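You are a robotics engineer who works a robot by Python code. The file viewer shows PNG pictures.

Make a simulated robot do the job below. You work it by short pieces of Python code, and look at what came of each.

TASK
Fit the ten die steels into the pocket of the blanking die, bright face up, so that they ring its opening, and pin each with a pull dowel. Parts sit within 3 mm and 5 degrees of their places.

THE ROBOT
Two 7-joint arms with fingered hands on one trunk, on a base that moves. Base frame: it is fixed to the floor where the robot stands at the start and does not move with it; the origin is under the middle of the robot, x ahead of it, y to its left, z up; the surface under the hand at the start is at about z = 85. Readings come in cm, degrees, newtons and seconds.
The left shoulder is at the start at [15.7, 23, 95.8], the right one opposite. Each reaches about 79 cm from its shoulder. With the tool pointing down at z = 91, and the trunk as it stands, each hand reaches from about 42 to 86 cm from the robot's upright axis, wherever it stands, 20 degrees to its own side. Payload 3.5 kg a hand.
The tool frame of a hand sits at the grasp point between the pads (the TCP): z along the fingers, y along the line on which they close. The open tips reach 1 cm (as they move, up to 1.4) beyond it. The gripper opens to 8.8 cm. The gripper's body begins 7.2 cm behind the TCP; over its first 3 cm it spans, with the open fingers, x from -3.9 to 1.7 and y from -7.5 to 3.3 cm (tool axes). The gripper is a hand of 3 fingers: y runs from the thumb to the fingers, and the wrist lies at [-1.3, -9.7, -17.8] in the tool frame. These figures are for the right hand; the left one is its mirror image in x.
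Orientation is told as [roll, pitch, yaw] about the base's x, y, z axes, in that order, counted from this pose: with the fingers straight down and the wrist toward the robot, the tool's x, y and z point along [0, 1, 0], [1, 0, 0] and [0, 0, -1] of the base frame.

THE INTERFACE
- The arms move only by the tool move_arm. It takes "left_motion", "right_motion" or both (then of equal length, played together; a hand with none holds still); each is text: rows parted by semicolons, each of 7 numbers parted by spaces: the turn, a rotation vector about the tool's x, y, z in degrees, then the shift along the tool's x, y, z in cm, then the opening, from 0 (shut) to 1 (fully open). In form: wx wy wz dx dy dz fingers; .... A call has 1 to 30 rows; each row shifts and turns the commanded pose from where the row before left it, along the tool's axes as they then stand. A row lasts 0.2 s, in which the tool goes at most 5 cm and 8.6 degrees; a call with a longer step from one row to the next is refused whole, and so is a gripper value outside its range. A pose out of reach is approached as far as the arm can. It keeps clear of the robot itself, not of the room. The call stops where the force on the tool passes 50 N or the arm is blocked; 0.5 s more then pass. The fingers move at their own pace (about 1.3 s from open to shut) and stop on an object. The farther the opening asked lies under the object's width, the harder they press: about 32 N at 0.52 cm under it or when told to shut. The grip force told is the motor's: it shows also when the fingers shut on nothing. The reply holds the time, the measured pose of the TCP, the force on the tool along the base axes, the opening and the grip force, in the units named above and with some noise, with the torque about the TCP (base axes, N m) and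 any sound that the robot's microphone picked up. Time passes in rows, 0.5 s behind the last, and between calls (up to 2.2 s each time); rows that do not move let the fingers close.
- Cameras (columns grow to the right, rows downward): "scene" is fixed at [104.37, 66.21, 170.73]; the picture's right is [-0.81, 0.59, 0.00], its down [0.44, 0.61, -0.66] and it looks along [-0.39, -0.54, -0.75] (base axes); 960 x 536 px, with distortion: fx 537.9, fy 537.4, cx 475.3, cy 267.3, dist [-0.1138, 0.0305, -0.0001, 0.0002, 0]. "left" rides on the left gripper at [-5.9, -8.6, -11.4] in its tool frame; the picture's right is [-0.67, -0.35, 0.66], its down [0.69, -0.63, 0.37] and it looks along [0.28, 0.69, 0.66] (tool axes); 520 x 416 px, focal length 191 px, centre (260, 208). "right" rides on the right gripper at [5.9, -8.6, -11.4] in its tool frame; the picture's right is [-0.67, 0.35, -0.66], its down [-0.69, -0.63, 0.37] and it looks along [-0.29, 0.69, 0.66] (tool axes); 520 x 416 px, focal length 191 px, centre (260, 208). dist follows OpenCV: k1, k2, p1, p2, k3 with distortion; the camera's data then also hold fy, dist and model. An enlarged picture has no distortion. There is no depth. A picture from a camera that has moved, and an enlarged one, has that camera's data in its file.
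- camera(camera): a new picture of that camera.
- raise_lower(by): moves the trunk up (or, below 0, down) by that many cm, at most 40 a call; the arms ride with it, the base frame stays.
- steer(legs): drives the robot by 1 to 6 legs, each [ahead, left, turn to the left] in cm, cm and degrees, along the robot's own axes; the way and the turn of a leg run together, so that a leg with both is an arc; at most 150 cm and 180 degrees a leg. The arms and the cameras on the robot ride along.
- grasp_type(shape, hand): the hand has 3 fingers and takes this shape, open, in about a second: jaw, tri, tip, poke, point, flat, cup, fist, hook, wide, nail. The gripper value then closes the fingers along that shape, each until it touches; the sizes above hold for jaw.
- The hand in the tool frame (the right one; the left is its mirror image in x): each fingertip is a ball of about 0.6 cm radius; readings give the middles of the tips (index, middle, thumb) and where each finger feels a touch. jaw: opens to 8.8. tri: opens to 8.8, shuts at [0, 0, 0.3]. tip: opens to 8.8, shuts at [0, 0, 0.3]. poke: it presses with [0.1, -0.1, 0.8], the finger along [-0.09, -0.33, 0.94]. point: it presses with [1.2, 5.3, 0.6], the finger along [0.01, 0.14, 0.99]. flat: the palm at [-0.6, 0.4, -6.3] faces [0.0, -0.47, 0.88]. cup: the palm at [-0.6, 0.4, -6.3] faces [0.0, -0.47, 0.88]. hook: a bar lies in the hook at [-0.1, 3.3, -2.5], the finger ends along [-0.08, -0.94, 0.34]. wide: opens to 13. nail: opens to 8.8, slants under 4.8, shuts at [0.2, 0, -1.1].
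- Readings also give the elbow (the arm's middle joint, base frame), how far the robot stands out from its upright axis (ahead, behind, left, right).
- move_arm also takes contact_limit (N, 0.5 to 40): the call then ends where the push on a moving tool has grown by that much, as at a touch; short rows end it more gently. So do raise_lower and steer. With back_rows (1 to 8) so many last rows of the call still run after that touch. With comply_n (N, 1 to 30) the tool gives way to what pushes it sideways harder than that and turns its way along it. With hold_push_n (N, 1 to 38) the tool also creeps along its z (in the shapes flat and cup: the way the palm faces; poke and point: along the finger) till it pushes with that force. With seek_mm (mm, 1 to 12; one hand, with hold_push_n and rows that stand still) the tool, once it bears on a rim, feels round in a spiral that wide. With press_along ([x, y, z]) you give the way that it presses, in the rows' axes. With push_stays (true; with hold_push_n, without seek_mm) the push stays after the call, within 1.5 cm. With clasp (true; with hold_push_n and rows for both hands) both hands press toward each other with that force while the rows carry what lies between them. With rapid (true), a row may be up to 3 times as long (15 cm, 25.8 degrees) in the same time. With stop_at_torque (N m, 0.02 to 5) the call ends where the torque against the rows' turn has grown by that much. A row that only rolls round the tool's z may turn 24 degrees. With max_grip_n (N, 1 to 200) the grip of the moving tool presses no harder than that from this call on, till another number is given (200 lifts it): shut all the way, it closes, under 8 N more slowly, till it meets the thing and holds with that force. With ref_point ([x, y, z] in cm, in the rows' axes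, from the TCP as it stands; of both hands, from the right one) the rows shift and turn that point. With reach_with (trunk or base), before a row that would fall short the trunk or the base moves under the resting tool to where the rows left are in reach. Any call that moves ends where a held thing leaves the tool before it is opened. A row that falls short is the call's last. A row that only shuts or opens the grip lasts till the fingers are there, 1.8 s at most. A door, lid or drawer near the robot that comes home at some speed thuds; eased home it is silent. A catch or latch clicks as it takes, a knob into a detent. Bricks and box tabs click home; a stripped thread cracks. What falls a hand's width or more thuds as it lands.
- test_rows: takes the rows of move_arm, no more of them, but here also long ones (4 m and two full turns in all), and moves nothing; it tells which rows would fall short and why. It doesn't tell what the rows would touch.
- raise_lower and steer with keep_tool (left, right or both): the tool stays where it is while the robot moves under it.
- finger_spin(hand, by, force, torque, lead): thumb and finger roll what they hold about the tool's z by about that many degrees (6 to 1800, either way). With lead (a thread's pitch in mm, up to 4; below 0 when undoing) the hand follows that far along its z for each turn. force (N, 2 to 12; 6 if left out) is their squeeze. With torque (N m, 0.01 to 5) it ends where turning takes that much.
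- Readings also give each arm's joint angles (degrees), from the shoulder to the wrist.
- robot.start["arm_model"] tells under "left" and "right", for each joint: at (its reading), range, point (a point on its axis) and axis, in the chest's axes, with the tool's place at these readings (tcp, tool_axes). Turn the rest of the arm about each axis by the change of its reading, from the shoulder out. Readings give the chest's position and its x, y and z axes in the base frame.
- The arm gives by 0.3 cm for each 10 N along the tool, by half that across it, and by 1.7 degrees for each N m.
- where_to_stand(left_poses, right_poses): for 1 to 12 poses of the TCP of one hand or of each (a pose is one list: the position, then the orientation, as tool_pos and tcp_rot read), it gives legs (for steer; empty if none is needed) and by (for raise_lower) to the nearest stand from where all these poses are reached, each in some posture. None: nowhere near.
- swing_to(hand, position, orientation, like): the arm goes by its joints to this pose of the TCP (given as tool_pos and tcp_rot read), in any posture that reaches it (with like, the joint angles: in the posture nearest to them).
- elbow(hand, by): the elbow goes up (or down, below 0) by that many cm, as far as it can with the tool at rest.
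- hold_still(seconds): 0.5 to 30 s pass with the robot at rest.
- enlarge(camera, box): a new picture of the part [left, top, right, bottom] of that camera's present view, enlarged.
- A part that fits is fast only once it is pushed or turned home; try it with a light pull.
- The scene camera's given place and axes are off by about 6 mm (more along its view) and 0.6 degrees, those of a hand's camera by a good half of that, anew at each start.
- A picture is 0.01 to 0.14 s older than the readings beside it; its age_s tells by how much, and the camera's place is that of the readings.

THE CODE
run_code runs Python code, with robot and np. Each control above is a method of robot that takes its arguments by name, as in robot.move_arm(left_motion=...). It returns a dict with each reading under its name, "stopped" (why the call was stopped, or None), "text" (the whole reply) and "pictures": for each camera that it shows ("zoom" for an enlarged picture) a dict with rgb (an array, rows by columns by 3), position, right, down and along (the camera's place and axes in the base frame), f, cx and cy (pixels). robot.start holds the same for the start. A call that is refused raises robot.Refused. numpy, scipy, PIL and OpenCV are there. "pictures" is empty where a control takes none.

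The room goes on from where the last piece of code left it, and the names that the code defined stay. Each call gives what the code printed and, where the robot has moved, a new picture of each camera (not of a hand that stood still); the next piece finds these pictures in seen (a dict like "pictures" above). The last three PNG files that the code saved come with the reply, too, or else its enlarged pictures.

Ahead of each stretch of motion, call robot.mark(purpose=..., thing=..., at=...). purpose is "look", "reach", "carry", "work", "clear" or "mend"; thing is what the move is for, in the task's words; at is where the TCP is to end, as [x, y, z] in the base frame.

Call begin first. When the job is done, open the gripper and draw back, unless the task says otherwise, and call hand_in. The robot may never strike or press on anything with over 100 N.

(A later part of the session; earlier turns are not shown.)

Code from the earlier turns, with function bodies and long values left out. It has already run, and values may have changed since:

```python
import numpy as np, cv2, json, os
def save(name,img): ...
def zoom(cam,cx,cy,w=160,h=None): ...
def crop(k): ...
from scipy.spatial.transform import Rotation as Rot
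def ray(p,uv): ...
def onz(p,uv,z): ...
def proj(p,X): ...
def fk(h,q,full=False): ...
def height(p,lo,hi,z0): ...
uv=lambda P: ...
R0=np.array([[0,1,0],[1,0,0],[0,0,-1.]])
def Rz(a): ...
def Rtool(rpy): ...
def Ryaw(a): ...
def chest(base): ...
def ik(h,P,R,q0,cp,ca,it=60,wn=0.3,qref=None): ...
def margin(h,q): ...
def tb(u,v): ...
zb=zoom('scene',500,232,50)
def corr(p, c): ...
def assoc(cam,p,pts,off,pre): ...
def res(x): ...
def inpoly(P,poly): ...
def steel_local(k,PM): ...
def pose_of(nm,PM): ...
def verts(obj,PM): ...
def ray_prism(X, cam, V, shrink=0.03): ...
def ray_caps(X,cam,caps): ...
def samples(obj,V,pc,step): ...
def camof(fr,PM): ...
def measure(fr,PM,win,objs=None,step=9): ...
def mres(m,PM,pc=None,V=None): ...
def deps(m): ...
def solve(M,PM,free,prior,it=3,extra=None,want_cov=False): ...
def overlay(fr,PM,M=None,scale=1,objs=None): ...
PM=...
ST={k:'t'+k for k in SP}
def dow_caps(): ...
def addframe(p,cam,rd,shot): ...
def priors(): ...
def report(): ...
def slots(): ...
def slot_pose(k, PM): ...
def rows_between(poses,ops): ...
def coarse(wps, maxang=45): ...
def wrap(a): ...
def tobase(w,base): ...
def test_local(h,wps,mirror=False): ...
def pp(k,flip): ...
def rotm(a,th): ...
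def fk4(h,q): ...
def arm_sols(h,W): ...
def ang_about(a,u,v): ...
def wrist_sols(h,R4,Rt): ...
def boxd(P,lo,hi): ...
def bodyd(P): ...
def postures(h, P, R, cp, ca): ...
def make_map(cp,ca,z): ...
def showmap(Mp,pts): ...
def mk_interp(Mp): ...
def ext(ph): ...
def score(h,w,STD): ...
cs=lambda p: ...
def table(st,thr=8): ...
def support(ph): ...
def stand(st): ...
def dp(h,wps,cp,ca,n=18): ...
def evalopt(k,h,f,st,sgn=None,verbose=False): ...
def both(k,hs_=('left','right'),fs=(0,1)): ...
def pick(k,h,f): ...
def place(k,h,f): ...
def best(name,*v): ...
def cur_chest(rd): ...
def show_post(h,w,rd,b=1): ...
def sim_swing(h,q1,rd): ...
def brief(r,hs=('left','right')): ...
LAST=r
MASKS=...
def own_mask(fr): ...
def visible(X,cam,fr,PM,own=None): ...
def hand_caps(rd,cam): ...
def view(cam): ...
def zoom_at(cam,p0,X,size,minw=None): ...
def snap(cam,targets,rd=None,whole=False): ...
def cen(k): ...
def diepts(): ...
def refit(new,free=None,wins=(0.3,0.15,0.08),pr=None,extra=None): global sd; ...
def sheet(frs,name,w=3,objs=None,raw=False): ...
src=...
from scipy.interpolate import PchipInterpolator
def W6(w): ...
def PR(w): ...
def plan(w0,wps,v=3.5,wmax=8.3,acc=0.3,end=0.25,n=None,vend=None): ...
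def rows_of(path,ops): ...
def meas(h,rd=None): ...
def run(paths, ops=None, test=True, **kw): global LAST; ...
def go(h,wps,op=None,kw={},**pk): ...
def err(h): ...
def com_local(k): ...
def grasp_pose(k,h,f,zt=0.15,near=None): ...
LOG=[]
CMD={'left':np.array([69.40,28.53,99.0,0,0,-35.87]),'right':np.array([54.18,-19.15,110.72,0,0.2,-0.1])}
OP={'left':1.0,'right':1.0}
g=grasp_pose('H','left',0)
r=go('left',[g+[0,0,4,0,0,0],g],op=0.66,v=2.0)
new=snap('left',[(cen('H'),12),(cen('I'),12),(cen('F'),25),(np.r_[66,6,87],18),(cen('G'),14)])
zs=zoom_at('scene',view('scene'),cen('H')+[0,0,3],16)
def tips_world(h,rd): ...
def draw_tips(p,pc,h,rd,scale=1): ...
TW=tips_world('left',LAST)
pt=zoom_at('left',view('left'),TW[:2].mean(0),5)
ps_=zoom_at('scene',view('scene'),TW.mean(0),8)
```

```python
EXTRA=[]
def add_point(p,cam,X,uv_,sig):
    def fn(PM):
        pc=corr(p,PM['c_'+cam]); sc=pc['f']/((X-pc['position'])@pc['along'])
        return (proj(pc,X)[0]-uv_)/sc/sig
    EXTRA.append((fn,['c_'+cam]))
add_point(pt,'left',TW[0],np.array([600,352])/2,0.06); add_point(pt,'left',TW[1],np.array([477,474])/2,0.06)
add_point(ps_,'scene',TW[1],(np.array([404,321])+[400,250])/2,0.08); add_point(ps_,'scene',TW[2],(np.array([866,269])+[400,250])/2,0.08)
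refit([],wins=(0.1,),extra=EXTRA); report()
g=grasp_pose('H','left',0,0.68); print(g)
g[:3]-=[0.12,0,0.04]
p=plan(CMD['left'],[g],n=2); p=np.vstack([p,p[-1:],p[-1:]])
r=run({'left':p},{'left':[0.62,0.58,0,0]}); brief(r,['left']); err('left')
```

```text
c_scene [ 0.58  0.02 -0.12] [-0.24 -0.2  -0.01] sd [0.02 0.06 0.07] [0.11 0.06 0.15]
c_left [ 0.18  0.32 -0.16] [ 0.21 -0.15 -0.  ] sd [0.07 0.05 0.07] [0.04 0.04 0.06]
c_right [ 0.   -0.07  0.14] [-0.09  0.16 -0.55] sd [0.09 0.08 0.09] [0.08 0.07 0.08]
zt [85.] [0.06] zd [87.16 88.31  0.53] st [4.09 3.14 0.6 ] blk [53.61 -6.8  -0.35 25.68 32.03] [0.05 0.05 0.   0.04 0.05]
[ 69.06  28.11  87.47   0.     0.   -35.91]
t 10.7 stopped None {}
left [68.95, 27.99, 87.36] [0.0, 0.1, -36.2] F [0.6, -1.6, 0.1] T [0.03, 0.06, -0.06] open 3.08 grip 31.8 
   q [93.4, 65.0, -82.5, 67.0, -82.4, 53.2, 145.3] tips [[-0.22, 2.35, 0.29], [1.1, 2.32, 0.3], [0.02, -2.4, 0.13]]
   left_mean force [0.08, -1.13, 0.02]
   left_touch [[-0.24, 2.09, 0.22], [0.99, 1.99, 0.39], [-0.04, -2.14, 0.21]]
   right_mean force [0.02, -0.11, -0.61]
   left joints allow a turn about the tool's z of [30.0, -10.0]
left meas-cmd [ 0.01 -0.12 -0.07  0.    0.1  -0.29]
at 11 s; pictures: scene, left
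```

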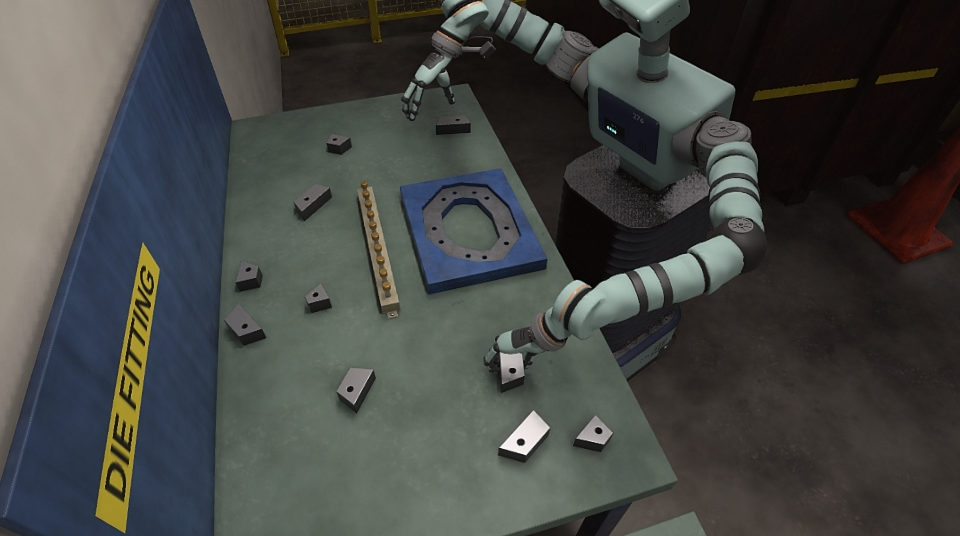

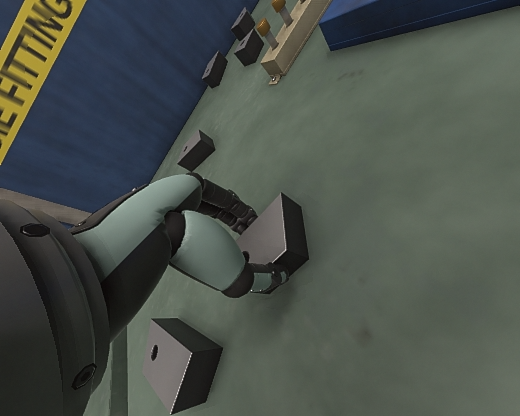

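```python
src=r'''
MASKS[3.1]=np.array([(0,192),(70,225),(108,192),(165,170),(202,170),(237,185),(260,212),(252,226),(238,236),(246,260),(275,260),(292,268),(288,284),(272,296),(250,296),(228,301),(173,268),(118,337),(111,416),(0,416)],np.int32)
INH={}; cnt=[0]
def toolPR(h,rd=None): rd=rd or LAST; return np.array(rd[h+'_tool_pos']),Rtool(rd[h+'_tcp_rot'])
def set_inhand(k,h):
    P,R=toolPR(h); p,Rs=pose_of(ST[k],PM); INH[k]=(R.T@(p-P),R.T@Rs)
def new_pose6(k,p,Rs):
    cnt[0]+=1; nm='p%s%d'%(k,cnt[0]); PM[nm]=np.r_[p,Rot.from_matrix(Rs).as_euler('xyz')]; ST[k]=nm; return nm
def follow(k,h):
    P,R=toolPR(h); return new_pose6(k,P+R@INH[k][0],R@INH[k][1])
def fit_held(k,h,more=(),wins=(0.4,0.25,0.12,0.07),name='a.png',full=False):
    old=INH[k]; nm=follow(k,h); X=cen(k)
    new=snap(h,[(X,11)]+list(more))+snap('scene',[(X,9)])
    own=['n%d'%new[0]['shot']]
    mu=PM[nm].copy()
    refit(new,free=[nm]+own,wins=wins,pr={nm:(mu,[.3]*3+[.06]*3)})
    if full: s_=refit(new,wins=(0.1,0.07),extra=EXTRA)
    s_=refit(new,free=[nm]+own,wins=(0.07,),pr={nm:(mu,[.3]*3+[.06]*3)})
    set_inhand(k,h)
    print(nm,PM[nm][:3],np.degrees(PM[nm][3:]),'sd',s_[nm][:3],np.degrees(s_[nm][3:]),'shot',np.degrees(PM[own[0]][:3]),PM[own[0]][3:])
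    print(' in hand',INH[k][0],'moved',INH[k][0]-old[0],np.degrees(Rot.from_matrix(INH[k][1]@old[1].T).as_rotvec()))
    sheet([new[0],new[-1]],name); return new
'''
open('lib8.py','w').write(src); exec(src)
set_inhand('H','left'); print(PM['tH'][:2],np.degrees(PM['tH'][2]))
new=fit_held('H','left')
```

```text
[69.23 28.34] -125.91263321192709
left 62 0.006; scene 75 0.020; 
left 61 0.006; scene 75 0.019; 
pH1 [69.2  28.52 88.25] [  -0.27   -0.3  -123.64] sd [0.02 0.02 0.04] [0.36 0.32 0.26] shot [-0.07  0.    0.  ] [ 0.    0.08 -0.01]
 in hand [ 0.58 -0.11 -0.89] moved [ 0.13 -0.13 -0.1 ] [ 0.26 -0.31 -2.28]
at 11 s; pictures: a.png
```

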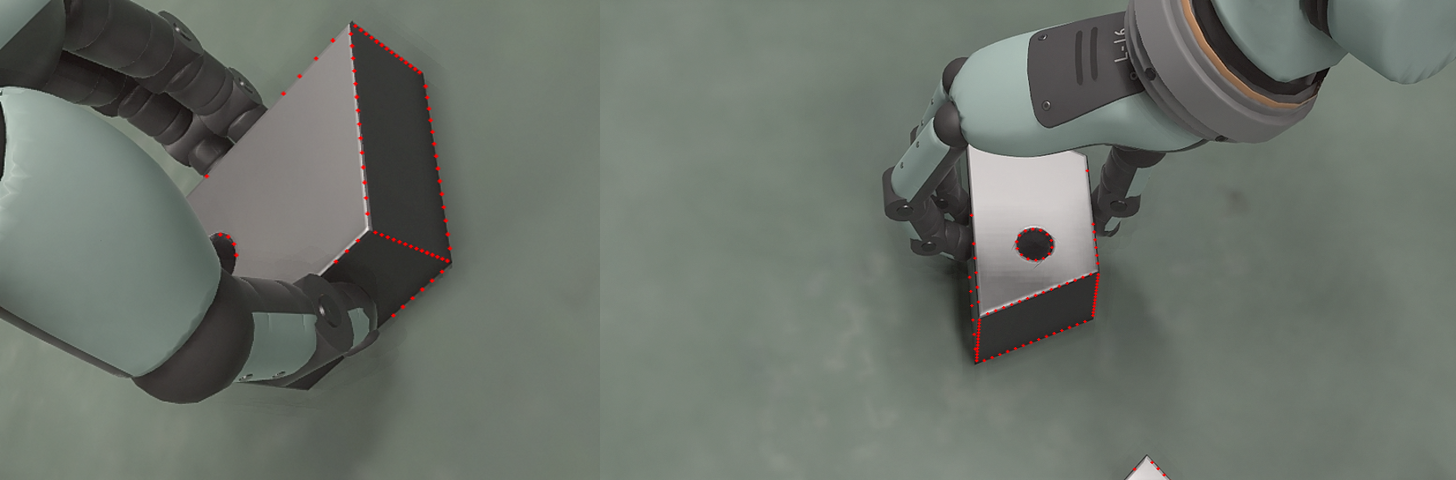

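```python
nm=ST['H']; keep=PM[nm].copy(); ns='n%d'%new[0]['shot']
for frs in ([new[0]],[new[1]]):
    PM[nm]=keep.copy(); PM[ns]*=0
    s_=refit(frs,free=[nm],wins=(0.3,0.3,0.2,0.1),pr={nm:(keep,[.5]*3+[.1]*3)})
    print(PM[nm][:3],np.degrees(PM[nm][3:]),s_[nm][:3],np.degrees(s_[nm][3:]))
    m=[m for m in frs[0]['M'] if m['obj']==nm][0]; r_=mres(m,PM)/m['sc']
    for e in np.unique(m['idx'][:,:2],axis=0):
        i=(m['idx'][:,:2]==e).all(1); print(e,r_[i].round(2))
    save(frs[0]['cam']+'.png',overlay(frs[0],PM,scale=2))
PM[nm]=keep
```

```text
left 61 0.008; 
[69.25 28.41 88.26] [  -0.16   -0.48 -123.94] [0.05 0.02 0.07] [0.57 0.5  0.46]
[0 1] [-0.02 -0.03 -0.02 -0.01]
[1 2] [-0.01 -0.01 -0.01 -0.01 -0.   -0.   -0.   -0.   -0.01  0.    0.    0.    0.   -0.  ]
[1 5] [0.02 0.02 0.02 0.02 0.01 0.01 0.01 0.01]
[2 3] [0. 0. 0.]
[2 6] [ 0.    0.    0.01  0.    0.01  0.03 -0.   -0.01]
[5 6] [-0.02 -0.02 -0.02 -0.01 -0.01 -0.01 -0.01 -0.01 -0.01 -0.   -0.   -0.   -0.    0.  ]
[6 7] [0.01 0.01 0.01 0.01 0.01 0.01]
[8 9] [ 0.01 -0.   -0.01  0.01]
scene 75 0.009; 
[69.23 28.56 88.32] [  -0.41    0.08 -123.75] [0.13 0.13 0.31] [0.64 0.58 0.46]
[0 1] [-0.   -0.   -0.01 -0.01 -0.02 -0.03]
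[0 4] [-0.06 -0.06 -0.06  0.   -0.01]
[2 3] [-0.01 -0.01 -0.01 -0.03 -0.02 -0.03 -0.03]
[3 0] [-0.   -0.   -0.   -0.    0.    0.    0.01  0.01  0.01  0.01  0.    0.01 -0.    0.  ]
[3 7] [0.02 0.02 0.02 0.02 0.01]
[4 5] [-0.07 -0.08  0.03  0.04  0.02  0.02]
[7 4] [0.01 0.01 0.01 0.01 0.01 0.01 0.01 0.01 0.   0.01 0.01 0.   0.   0.  ]
[8 9] [-0.04 -0.04 -0.03 -0.02 -0.    0.    0.   -0.   -0.02 -0.02 -0.04 -0.05 -0.05 -0.05]
at 11 s; pictures: left.png, scene.png
```

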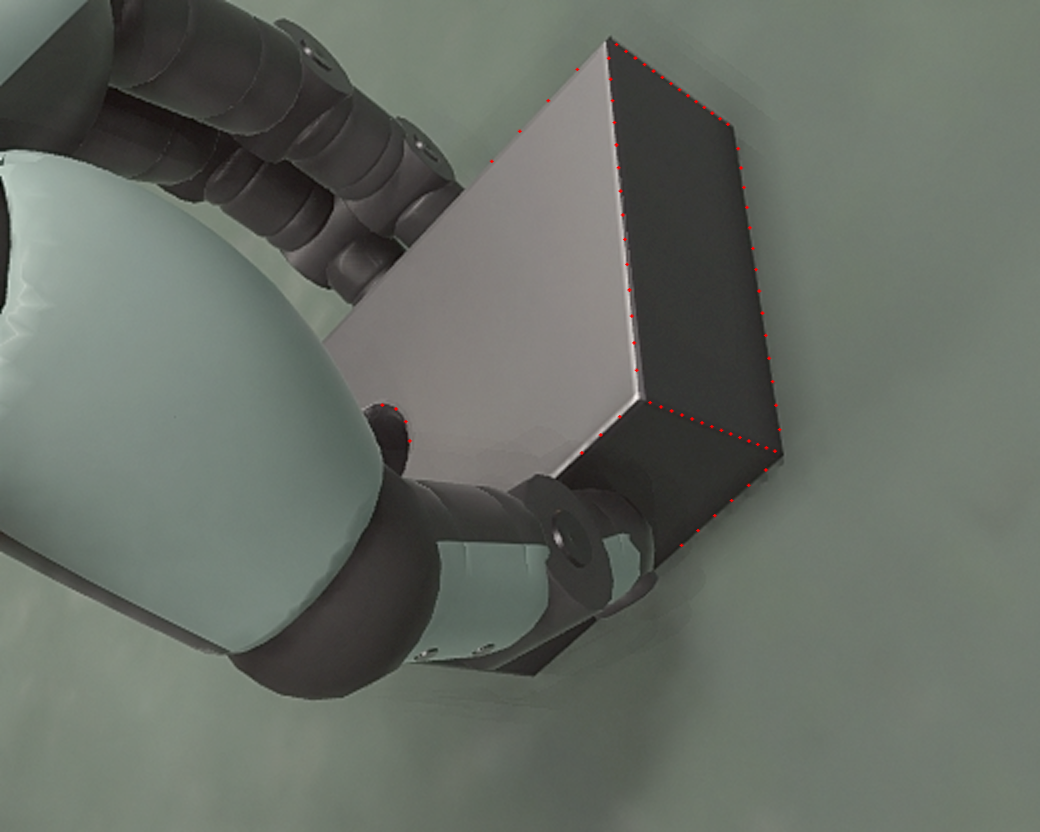

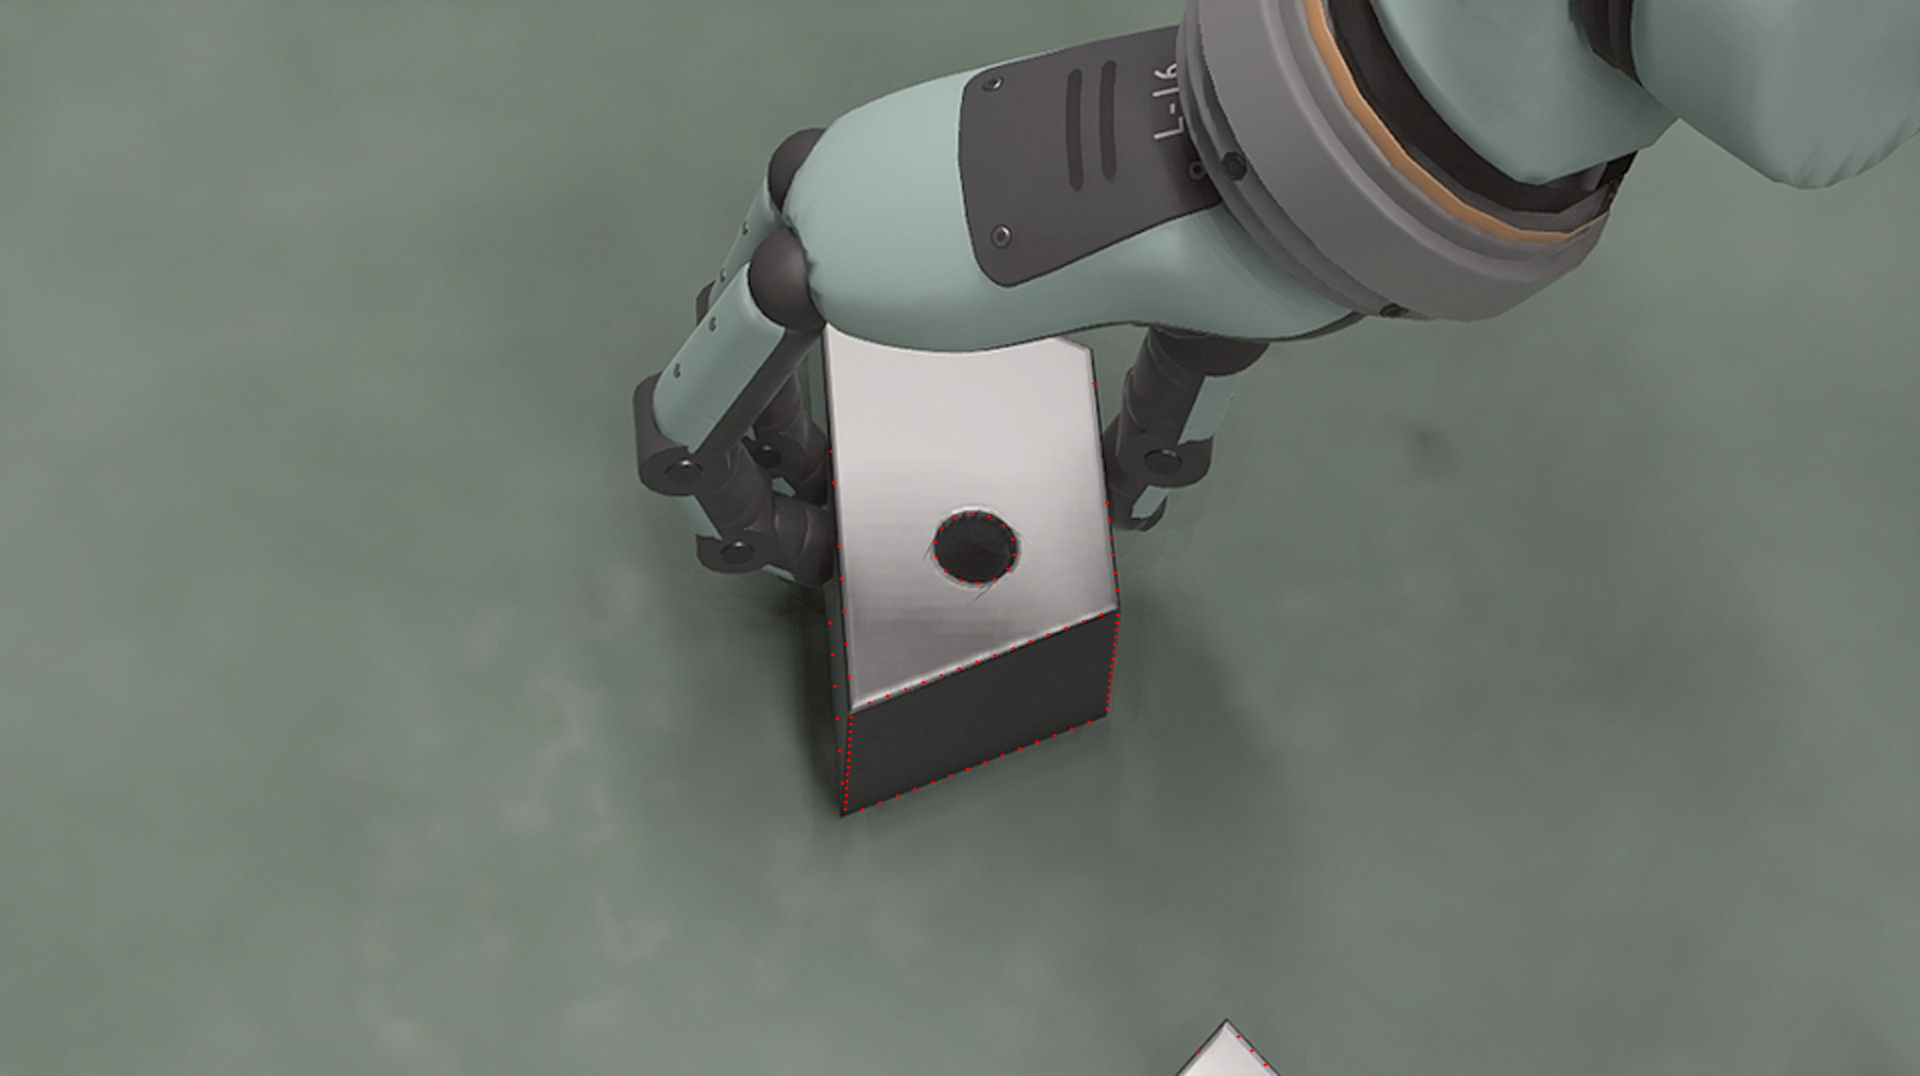

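```python
src=r'''
def des_pose(k,dz=0,dn=0,dt=0):
    x,y,a=slot_pose(k,PM); R=Rz(np.degrees(a)); return np.array([x,y,PM['zd'][0]+PM['st'][1]+dz])+R@[dt,dn,0],R
def tool_for(k,p,Rs,near):
    R=Rs@INH[k][1].T; P=p-R@INH[k][0]; e=Rot.from_matrix(R@R0.T).as_euler('xyz',degrees=True); e[2]=near+wrap(e[2]-near)
    return np.r_[P,e]
def mark(purpose,thing,w): robot.mark(purpose=purpose,thing=thing,at=[round(float(x),1) for x in w[:3]])
'''
open('lib9.py','w').write(src); exec(src)
tg=tool_for('H',*des_pose('H',1.9),-245); print(tg)
c=CMD['left']
p=plan(c,[c+[0,0,2.5,0,0,-1],[67,27,94,-60],[60,21,95.5,-115],[53.5,11,95.5,-190],tg+[0,0.5,2.0,0,0,6],tg],wmax=8.5); print(len(p))
mark('carry','die steel',tool_for('H',*des_pose('H'),-245))
r=run({'left':p},{'left':0}); brief(r,['left']); err('left')
```

```text
[  52.11    3.96   91.31    0.31   -0.16 -247.68]
30
t 17.5 stopped None {}
left [52.28, 3.92, 91.26] [0.4, -0.2, 112.8] F [0.1, -0.2, -6.0] T [0.01, -0.03, 0.02] open 2.64 grip 31.8 
   q [127.0, 19.9, -111.5, 66.1, -105.3, 132.6, -57.1] tips [[-0.95, 2.09, 0.31], [1.03, 2.23, 0.29], [-0.01, -2.64, 0.3]]
   left_touch [[-0.85, 1.91, 0.19], [1.01, 1.98, 0.38], [0.01, -2.31, 0.27]]
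   left joints allow a turn about the tool's z of [170.0, -180.0]
left meas-cmd [ 0.17 -0.04 -0.05  0.09 -0.04  0.48]
at 18 s; pictures: scene, left
```

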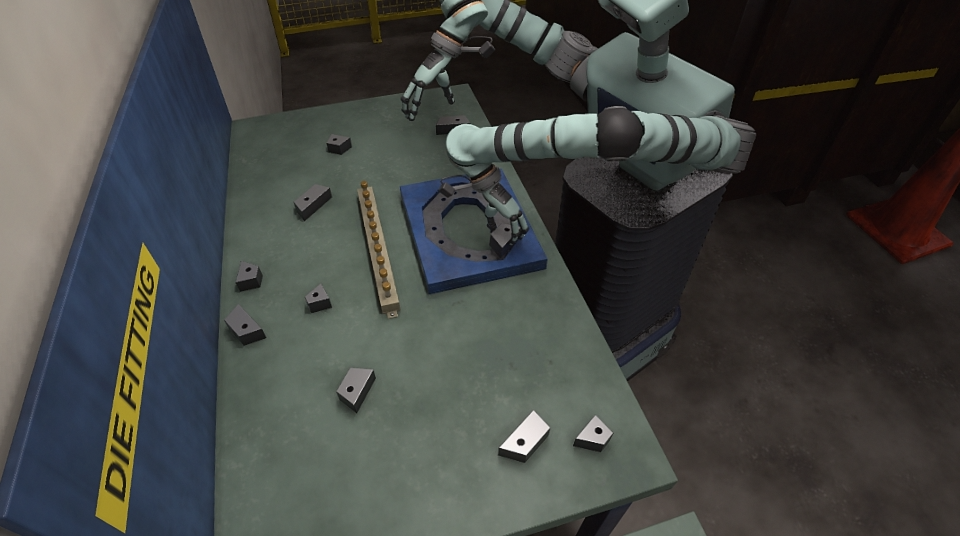

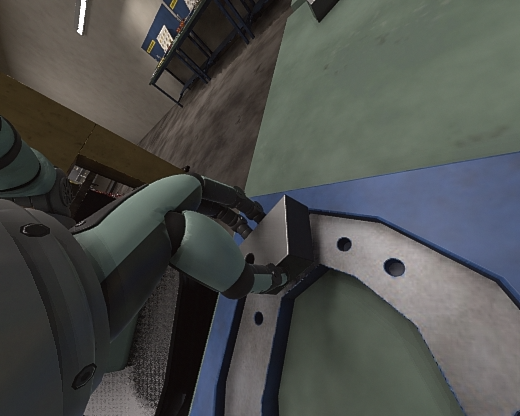

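```python
new=fit_held('H','left',more=[(np.r_[PM['H'][12:14],87],10),(np.r_[PM['H'][16:18],87],14),(np.r_[PM['H'][8:10],87],10)],wins=(0.6,0.4,0.25,0.12,0.07),full=True); report()
def off_slot(k):
    p,Rs=pose_of(ST[k],PM); pd,Rd=des_pose(k)
    print(k,'off its place (t,n,z)',Rd.T@(p-pd),'turn',np.degrees(Rot.from_matrix(Rd.T@Rs).as_rotvec()))
off_slot('H'); sheet(new,'a.png')
zb=zoom('left',200,50,130); save('b.png',cv2.resize((255*(zb['rgb']/255.)**0.7).astype(np.uint8),None,fx=2,fy=2,interpolation=cv2.INTER_CUBIC))
```

```text
left 160 0.013; left 186 0.016; left 90 0.016; scene 295 0.012; 
left 160 0.011; left 185 0.015; left 90 0.010; scene 302 0.010; 
left 160 0.011; left 184 0.014; left 90 0.009; scene 304 0.010; 
pH2 [51.89  3.59 91.53] [-1.82 -5.5  22.15] sd [0.01 0.01 0.02] [0.31 0.22 0.19] shot [-0.01 -0.06  0.01] [-0.08 -0.01  0.03]
 in hand [ 0.49 -0.15 -0.27] moved [-0.08 -0.04  0.62] [ 1.75 -5.63  3.29]
c_scene [ 0.57 -0.04 -0.18] [-0.27 -0.11  0.14] sd [0.02 0.06 0.07] [0.11 0.05 0.14]
c_left [ 0.1   0.28 -0.21] [ 0.18 -0.18  0.16] sd [0.07 0.05 0.07] [0.04 0.03 0.05]
c_right [ 0.05 -0.1   0.09] [-0.09  0.06 -0.34] sd [0.09 0.08 0.09] [0.08 0.06 0.07]
zt [84.97] [0.05] zd [87.12 88.27  0.53] st [4.08 3.14 0.6 ] blk [53.81 -6.79 -0.35 25.63 31.97] [0.04 0.04 0.   0.04 0.05]
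H off its place (t,n,z) [ 0.07 -0.06  1.27] turn [-1.95 -5.45 -2.89]
Traceback (most recent call last):
  File "code38", line 6, in <module>
    zb=zoom('left',200,50,130); save('b.png',cv2.resize((255*(zb['rgb']/255.)**0.7).astype(np.uint8),None,fx=2,fy=2,interpolation=cv2.INTER_CUBIC))
  File "code2", line 6, in zoom
    r=robot.enlarge(camera=cam,box=[cx-w/2,cy-h/2,cx+w/2,cy+h/2])
Refused: -2.0 is not a number from 0 to 416
at 18 s; pictures: a.png
```

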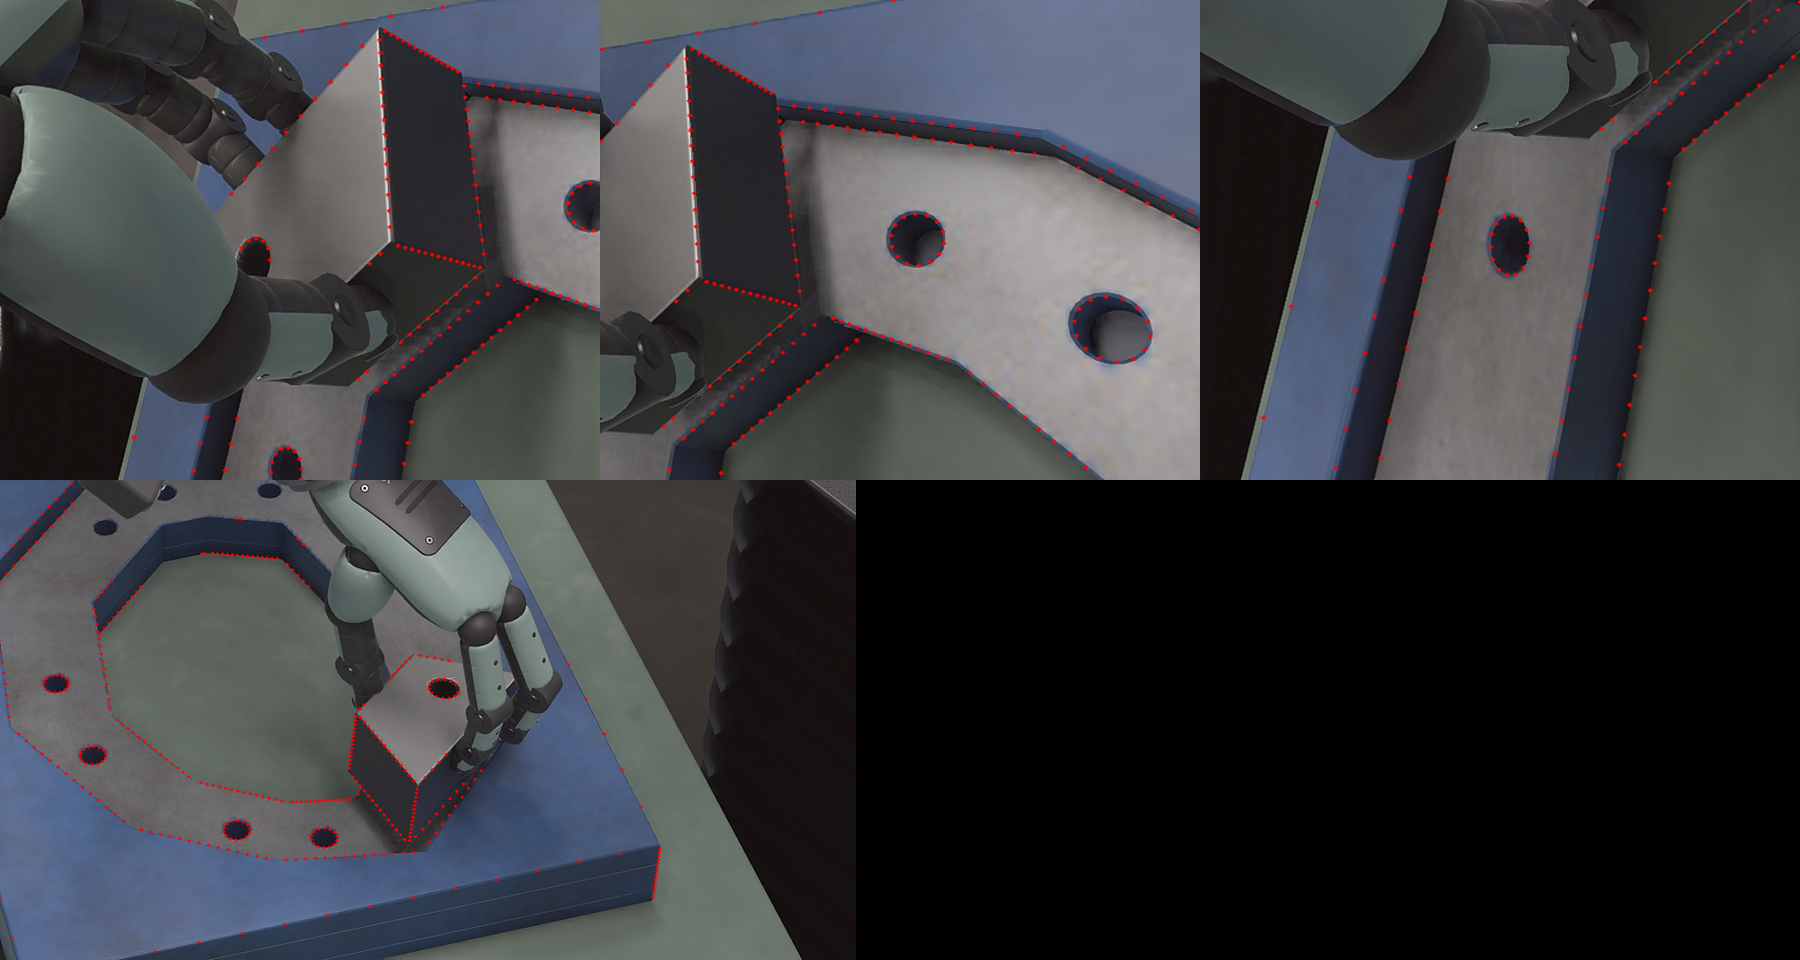

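```python
def corners(k):
    pd,Rd=des_pose(k); V=verts(ST[k],PM); V0=steel_local(k,PM)@Rd.T+pd; print('bottom corners off (t,n,z)\n',(V-V0)[4:8]@Rd)
corners('H')
def bias(h): return meas(h)-CMD[h]
def goal(k,h,dz=0,dn=0,dt=0):
    # commanded pose that takes the steel from its measured pose to the wanted one
    p,Rs=pose_of(ST[k],PM); pd,Rd=des_pose(k,dz,dn,dt); D=Rd@Rs.T; P,R=PR(CMD[h])
    e=Rot.from_matrix(D@R@R0.T).as_euler('xyz',degrees=True); e[2]=CMD[h][5]+wrap(e[2]-CMD[h][5])
    return np.r_[pd+D@(P-p),e]
g1=goal('H','left',1.2,-0.15); g2=goal('H','left',0.35,-0.08); print(g1,g2)
p=plan(CMD['left'],[g1,g2],v=0.4,wmax=2.5); print(len(p))
r=run({'left':p},contact_limit=5); brief(r,['left']); err('left')
new=fit_held('H','left',more=[(np.r_[PM['H'][12:14],87],10)],wins=(0.4,0.25,0.12,0.07)); off_slot('H'); corners('H')
zb=zoom('left',200,55,130); save('b.png',cv2.resize((255*(zb['rgb']/255.)**0.7).astype(np.uint8),None,fx=2,fy=2,interpolation=cv2.INTER_CUBIC))
```

```text
bottom corners off (t,n,z)
 [[ 0.49  0.    0.86]
 [ 0.44 -0.4   1.66]
 [ 0.24 -0.28  1.57]
 [ 0.27 -0.06  1.14]]
[  52.05    3.86   91.21    5.8    -1.99 -244.89] [  52.02    3.92   90.36    5.8    -1.99 -244.89]
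9
t 19.6 stopped None {}
left [52.24, 3.8, 90.26] [5.6, -2.1, 115.1] F [1.2, -1.8, -6.8] T [-0.02, -0.09, -0.09] open 2.67 grip 32.1 
   q [125.5, 17.0, -114.6, 59.2, -103.0, 137.1, -64.6] tips [[-0.5, 2.18, 0.26], [1.13, 2.2, 0.33], [-0.11, -2.61, 0.32]]
   left_touch [[-0.53, 1.85, 0.27], [1.06, 1.87, 0.3], [-0.06, -2.33, 0.35]]
   left joints allow a turn about the tool's z of [160.0, -180.0]
left meas-cmd [ 0.22 -0.12 -0.1  -0.2  -0.11 -0.01]
left 174 0.010; left 184 0.013; scene 256 0.012; 
left 175 0.009; left 184 0.012; scene 261 0.012; 
pH3 [51.67  3.36 90.63] [-0.01 -3.16 27.41] sd [0.01 0.01 0.02] [0.31 0.22 0.21] shot [-0.03  0.05 -0.04] [ 0.05 -0.04 -0.06]
 in hand [ 0.73 -0.14 -0.3 ] moved [ 0.24  0.01 -0.03] [ 0.29 -2.77 -3.04]
H off its place (t,n,z) [-0.22 -0.18  0.37] turn [ 0.06 -3.16  2.45]
bottom corners off (t,n,z)
 [[-0.13 -0.33  0.17]
 [-0.15  0.02  0.62]
 [ 0.03 -0.07  0.5 ]
 [ 0.04 -0.27  0.25]]
at 20 s; pictures: scene, left, a.png, b.png
```

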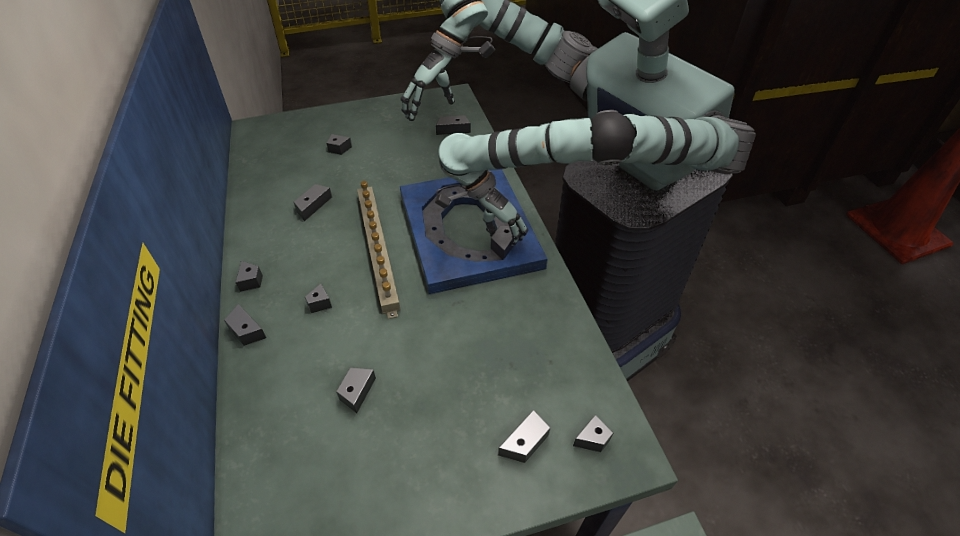

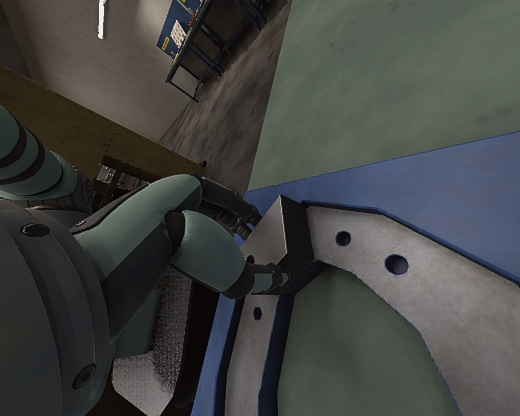

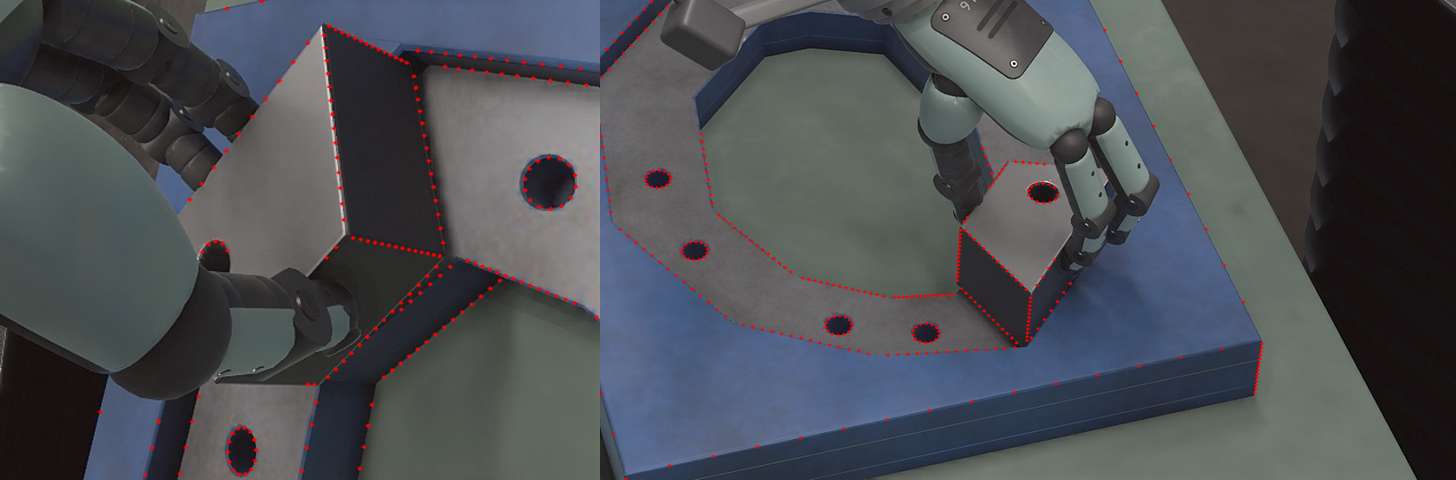

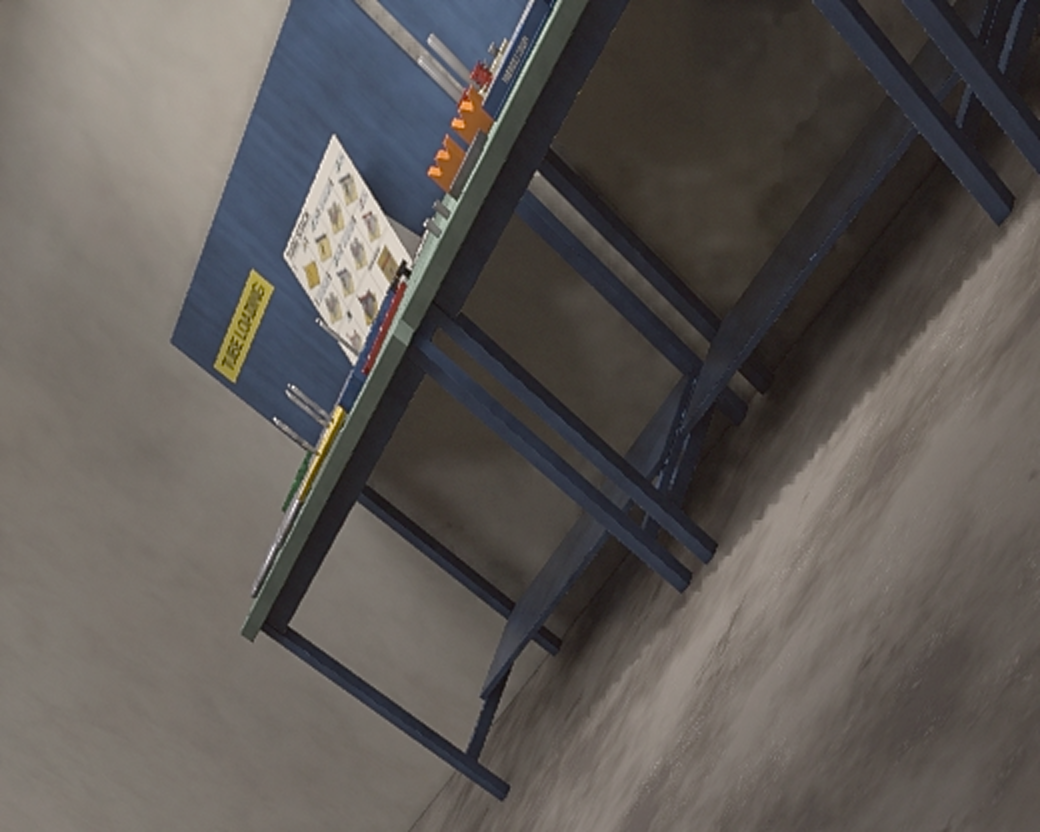

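```python
def goal_flat(k,h,dz=0,dn=0,dt=0,gy=1.0):
    # shift and turn about the upright only
    p,Rs=pose_of(ST[k],PM); pd,Rd=des_pose(k,dz,dn,dt); a=gy*np.degrees(Rot.from_matrix(Rd@Rs.T).as_rotvec()[2]); w=CMD[h].copy()
    w[:3]=pd+Rz(a)@(w[:3]-p); w[5]+=a; return w
g1=goal_flat('H','left',0.25,-0.02); g2=goal_flat('H','left',-0.22,0.02); print(g1,g2)
p=plan(CMD['left'],[g1,g2],v=0.2,wmax=1.5); p=np.vstack([p,p[-1:],p[-1:]]); print(len(p))
r=run({'left':p}); brief(r,['left']); err('left')
new=fit_held('H','left',more=[(np.r_[PM['H'][12:14],87],10)],wins=(0.4,0.25,0.12,0.07)); off_slot('H'); corners('H')
```

```text
[  52.18    4.14   90.24    5.8    -1.99 -247.34] [  52.16    4.18   89.77    5.8    -1.99 -247.34]
10
t 21.4 stopped None {}
left [52.2, 4.13, 90.07] [5.7, -2.0, 112.9] F [1.7, -2.1, 3.6] T [-0.04, -0.01, -0.01] open 2.71 grip 32.0 
   q [125.3, 17.2, -114.7, 60.0, -103.4, 135.7, -65.3] tips [[-0.5, 2.18, 0.26], [0.87, 2.23, 0.17], [0.03, -2.6, 0.28]]
   left_mean force [2.77, -0.96, 3.24]
   left_touch [[-0.47, 1.87, 0.34], [0.9, 1.7, 0.18], [0.06, -2.35, 0.26]]
   right_mean force [0.35, 0.34, -0.08]
   left joints allow a turn about the tool's z of [160.0, -180.0]
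left meas-cmd [ 0.04 -0.05  0.3  -0.1  -0.01  0.24]
left 170 0.013; left 191 0.015; scene 245 0.010; 
left 170 0.013; left 191 0.015; scene 245 0.010; 
pH4 [51.82  3.64 90.36] [ 0.01 -0.07 25.17] sd [0.01 0.01 0.02] [0.32 0.23 0.21] shot [-0.   -0.02 -0.01] [-0.05 -0.05 -0.04]
 in hand [ 0.57 -0.29 -0.25] moved [-0.17 -0.15  0.06] [-0.01  2.98  0.15]
H off its place (t,n,z) [0.03 0.01 0.11] turn [ 0.01 -0.07  0.21]
bottom corners off (t,n,z)
 [[0.03 0.   0.1 ]
 [0.03 0.03 0.11]
 [0.04 0.02 0.11]
 [0.04 0.01 0.1 ]]
at 21 s; pictures: scene, left, a.png
```

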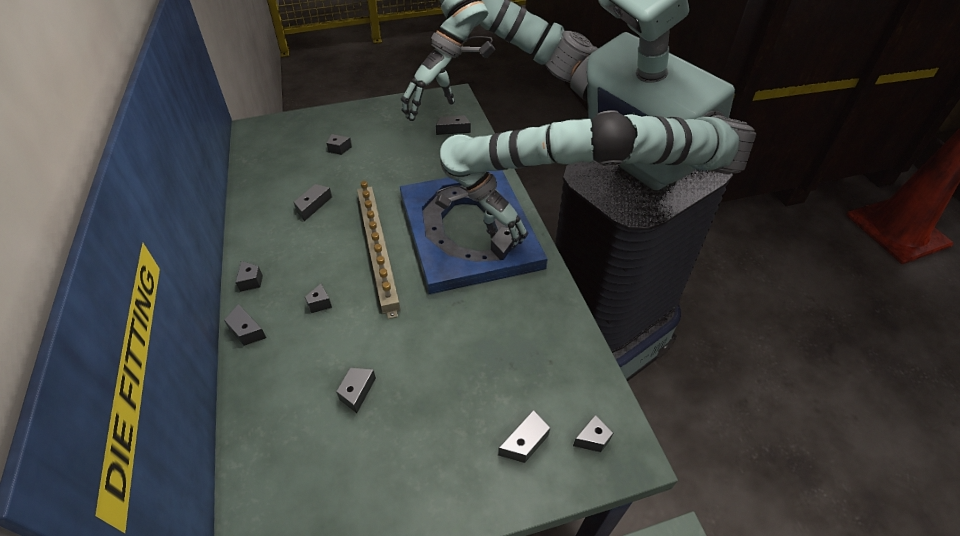

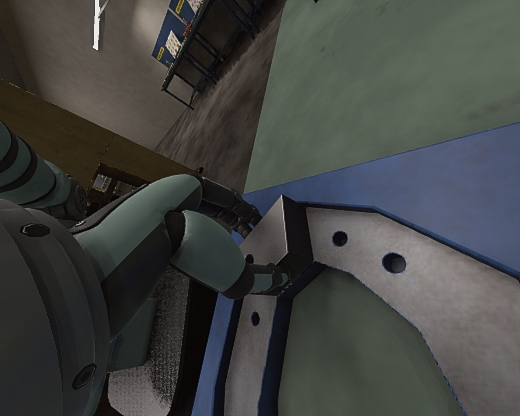

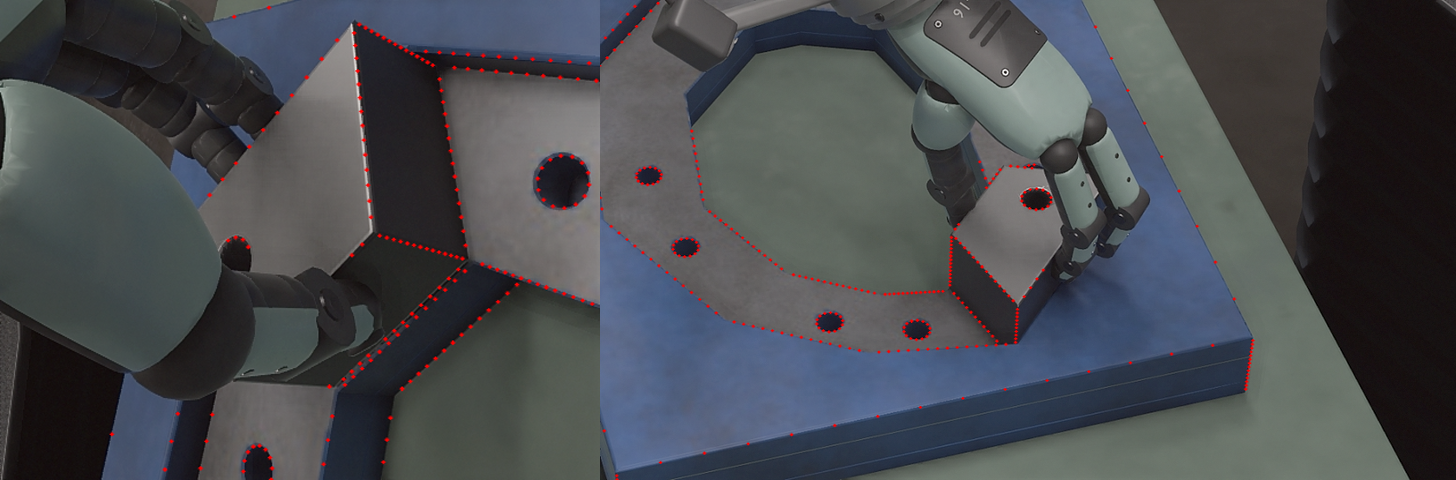

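```python
src=r'''
def pose_of(nm,PM):
    v=PM[nm]
    if len(v)==3:
        z=(PM['zt'][0]+PM['zs'][0] if nm[0]=='t' else PM['zd'][0]+PM['zs'][1])+PM['st'][1]
        a=v[2]; c,s_=np.cos(a),np.sin(a)
        return np.array([v[0],v[1],z]),np.array([[c,-s_,0],[s_,c,0],[0,0,1]])
    return v[:3],Rot.from_euler('xyz',v[3:]).as_matrix()
def deps(m):
    fr=m['fr']; d=['c_'+fr['cam']]+(['n%d'%fr['shot']] if fr['cam']!='scene' else [])
    if m['obj']=='die': return d+['O','I','H','blk','zd','zt']
    return d+[m['obj'],'sh'+m['obj'][1],'st','zt','zd','zs']
def des_pose(k,dz=0,dn=0,dt=0):
    x,y,a=slot_pose(k,PM); R=Rz(np.degrees(a)); return np.array([x,y,PM['zd'][0]+PM['zs'][1]+PM['st'][1]+dz])+R@[dt,dn,0],R
def priors():
    pr={'c_scene':(np.zeros(6),[.008]*3+[.5,.5,.8]),'c_left':(np.zeros(6),[.005]*3+[.3]*3),'c_right':(np.zeros(6),[.005]*3+[.3]*3),'zt':([85.],0.5),'zs':([0,0.05],0.1)}
    for k in PM:
        if k[0]=='n': pr[k]=(np.zeros(6),[.0012]*3+[.06]*3)
    return pr
def seat(k):
    p,Rs=pose_of(ST[k],PM); cnt[0]+=1; nm='q%s%d'%(k,cnt[0]); PM[nm]=np.r_[p[:2],np.arctan2(Rs[1,0],Rs[0,0])]; ST[k]=nm
def release(h,op=0.62,up=0.0):
    c=CMD[h]; mark('clear','die steel',c+[0,0,5,0,0,0])
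    return run({h:np.array([c,c+[0,0,up,0,0,0],c+[0,0,up,0,0,0]])},{h:op},test=False)
'''
open('lib10.py','w').write(src); exec(src)
PM['zs']=np.array([0.,0.1])
g=grasp_pose('J','left',1,0.95,near=-250); print(g)
c=CMD['left']
p=plan(c,[c+[0,0,2.5,0,0,0],[54,12,95.5,2,0,-248],[62,38,95.5,-255],g+[0,0,4.5,0,0,0],g],v=4)
pt_=np.vstack([p,plan(g,[g+[0,0,3,0,0,0],[58,25,95.5,-190],[57,5,95,-125],[57,5,89.5,-121]])[1:]])
print(robot.test_rows(left_motion=rows_of(pt_[::3],[1]*30))['text'])
r=release('left'); brief(r,['left']); seat('H')
mark('reach','die steel',g)
r=run({'left':p}); brief(r,['left']); err('left')
new=snap('left',[(cen('J'),11),(cen('I'),12)])+snap('scene',[(cen('H'),9),(cen('J'),9)])
refit(new,extra=EXTRA); report(); print(PM['zs']); off_slot('H'); sheet(new,'a.png',w=2); print(grasp_pose('J','left',1,0.95,near=-250)-meas('left'))
```

```text
[  65.8    46.83   87.16    0.      0.   -258.78]
every row is in reach
left fingertips at the last pose, as now bent (base frame): [[55.5, 3.3, 89.2], [56.7, 2.6, 89.3], [58.4, 7.2, 89.2]]
t 23.6 stopped None {}
left [52.24, 4.01, 90.03] [5.7, -2.2, 112.9] F [-0.2, 0.3, 0.3] T [0.01, 0.0, -0.02] open 5.46 grip 0.0 
   q [125.5, 16.8, -115.0, 59.5, -103.4, 136.1, -65.9] tips [[-0.61, 3.27, 0.35], [1.0, 3.34, 0.28], [-0.1, -3.49, 0.15]]
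   left_mean force [0.15, 0.27, -0.49]
   right_mean force [0.12, 0.15, 0.0]
   left joints allow a turn about the tool's z of [160.0, -180.0]
t 28.2 stopped None {}
left [65.82, 46.85, 87.08] [0.1, -0.1, 101.2] F [-0.1, 0.3, -0.1] T [0.0, 0.0, 0.01] open 5.42 grip 0.0 
   q [108.2, 49.9, -126.4, 39.6, -109.7, 98.5, -100.5] tips [[-0.61, 3.27, 0.35], [1.0, 3.34, 0.28], [-0.01, -3.42, 0.27]]
   left joints allow a turn about the tool's z of [90.0, -10.0]
left meas-cmd [ 0.02  0.02 -0.08  0.1  -0.1  -0.02]
left 55 0.017; left 67 0.012; scene 451 0.010; scene 161 0.022; 
c_scene [ 0.57 -0.12 -0.24] [-0.13 -0.13  0.12] sd [0.02 0.05 0.05] [0.08 0.05 0.12]
c_left [ 0.03  0.25 -0.27] [ 0.19 -0.19  0.11] sd [0.06 0.05 0.05] [0.04 0.03 0.04]
c_right [ 0.13 -0.12  0.04] [-0.04  0.09 -0.32] sd [0.08 0.07 0.08] [0.08 0.07 0.08]
zt [84.96] [0.05] zd [87.12 88.28  0.53] st [4.08 3.14 0.6 ] blk [53.82 -6.82 -0.35 25.64 31.98] [0.04 0.04 0.   0.03 0.04]
[0.03 0.06]
H off its place (t,n,z) [-0.02 -0.    0.  ] turn [ 0.    0.   -0.02]
[-0.07  0.    0.1  -0.1   0.1   0.22]
at 28 s; pictures: scene, left, a.png
```

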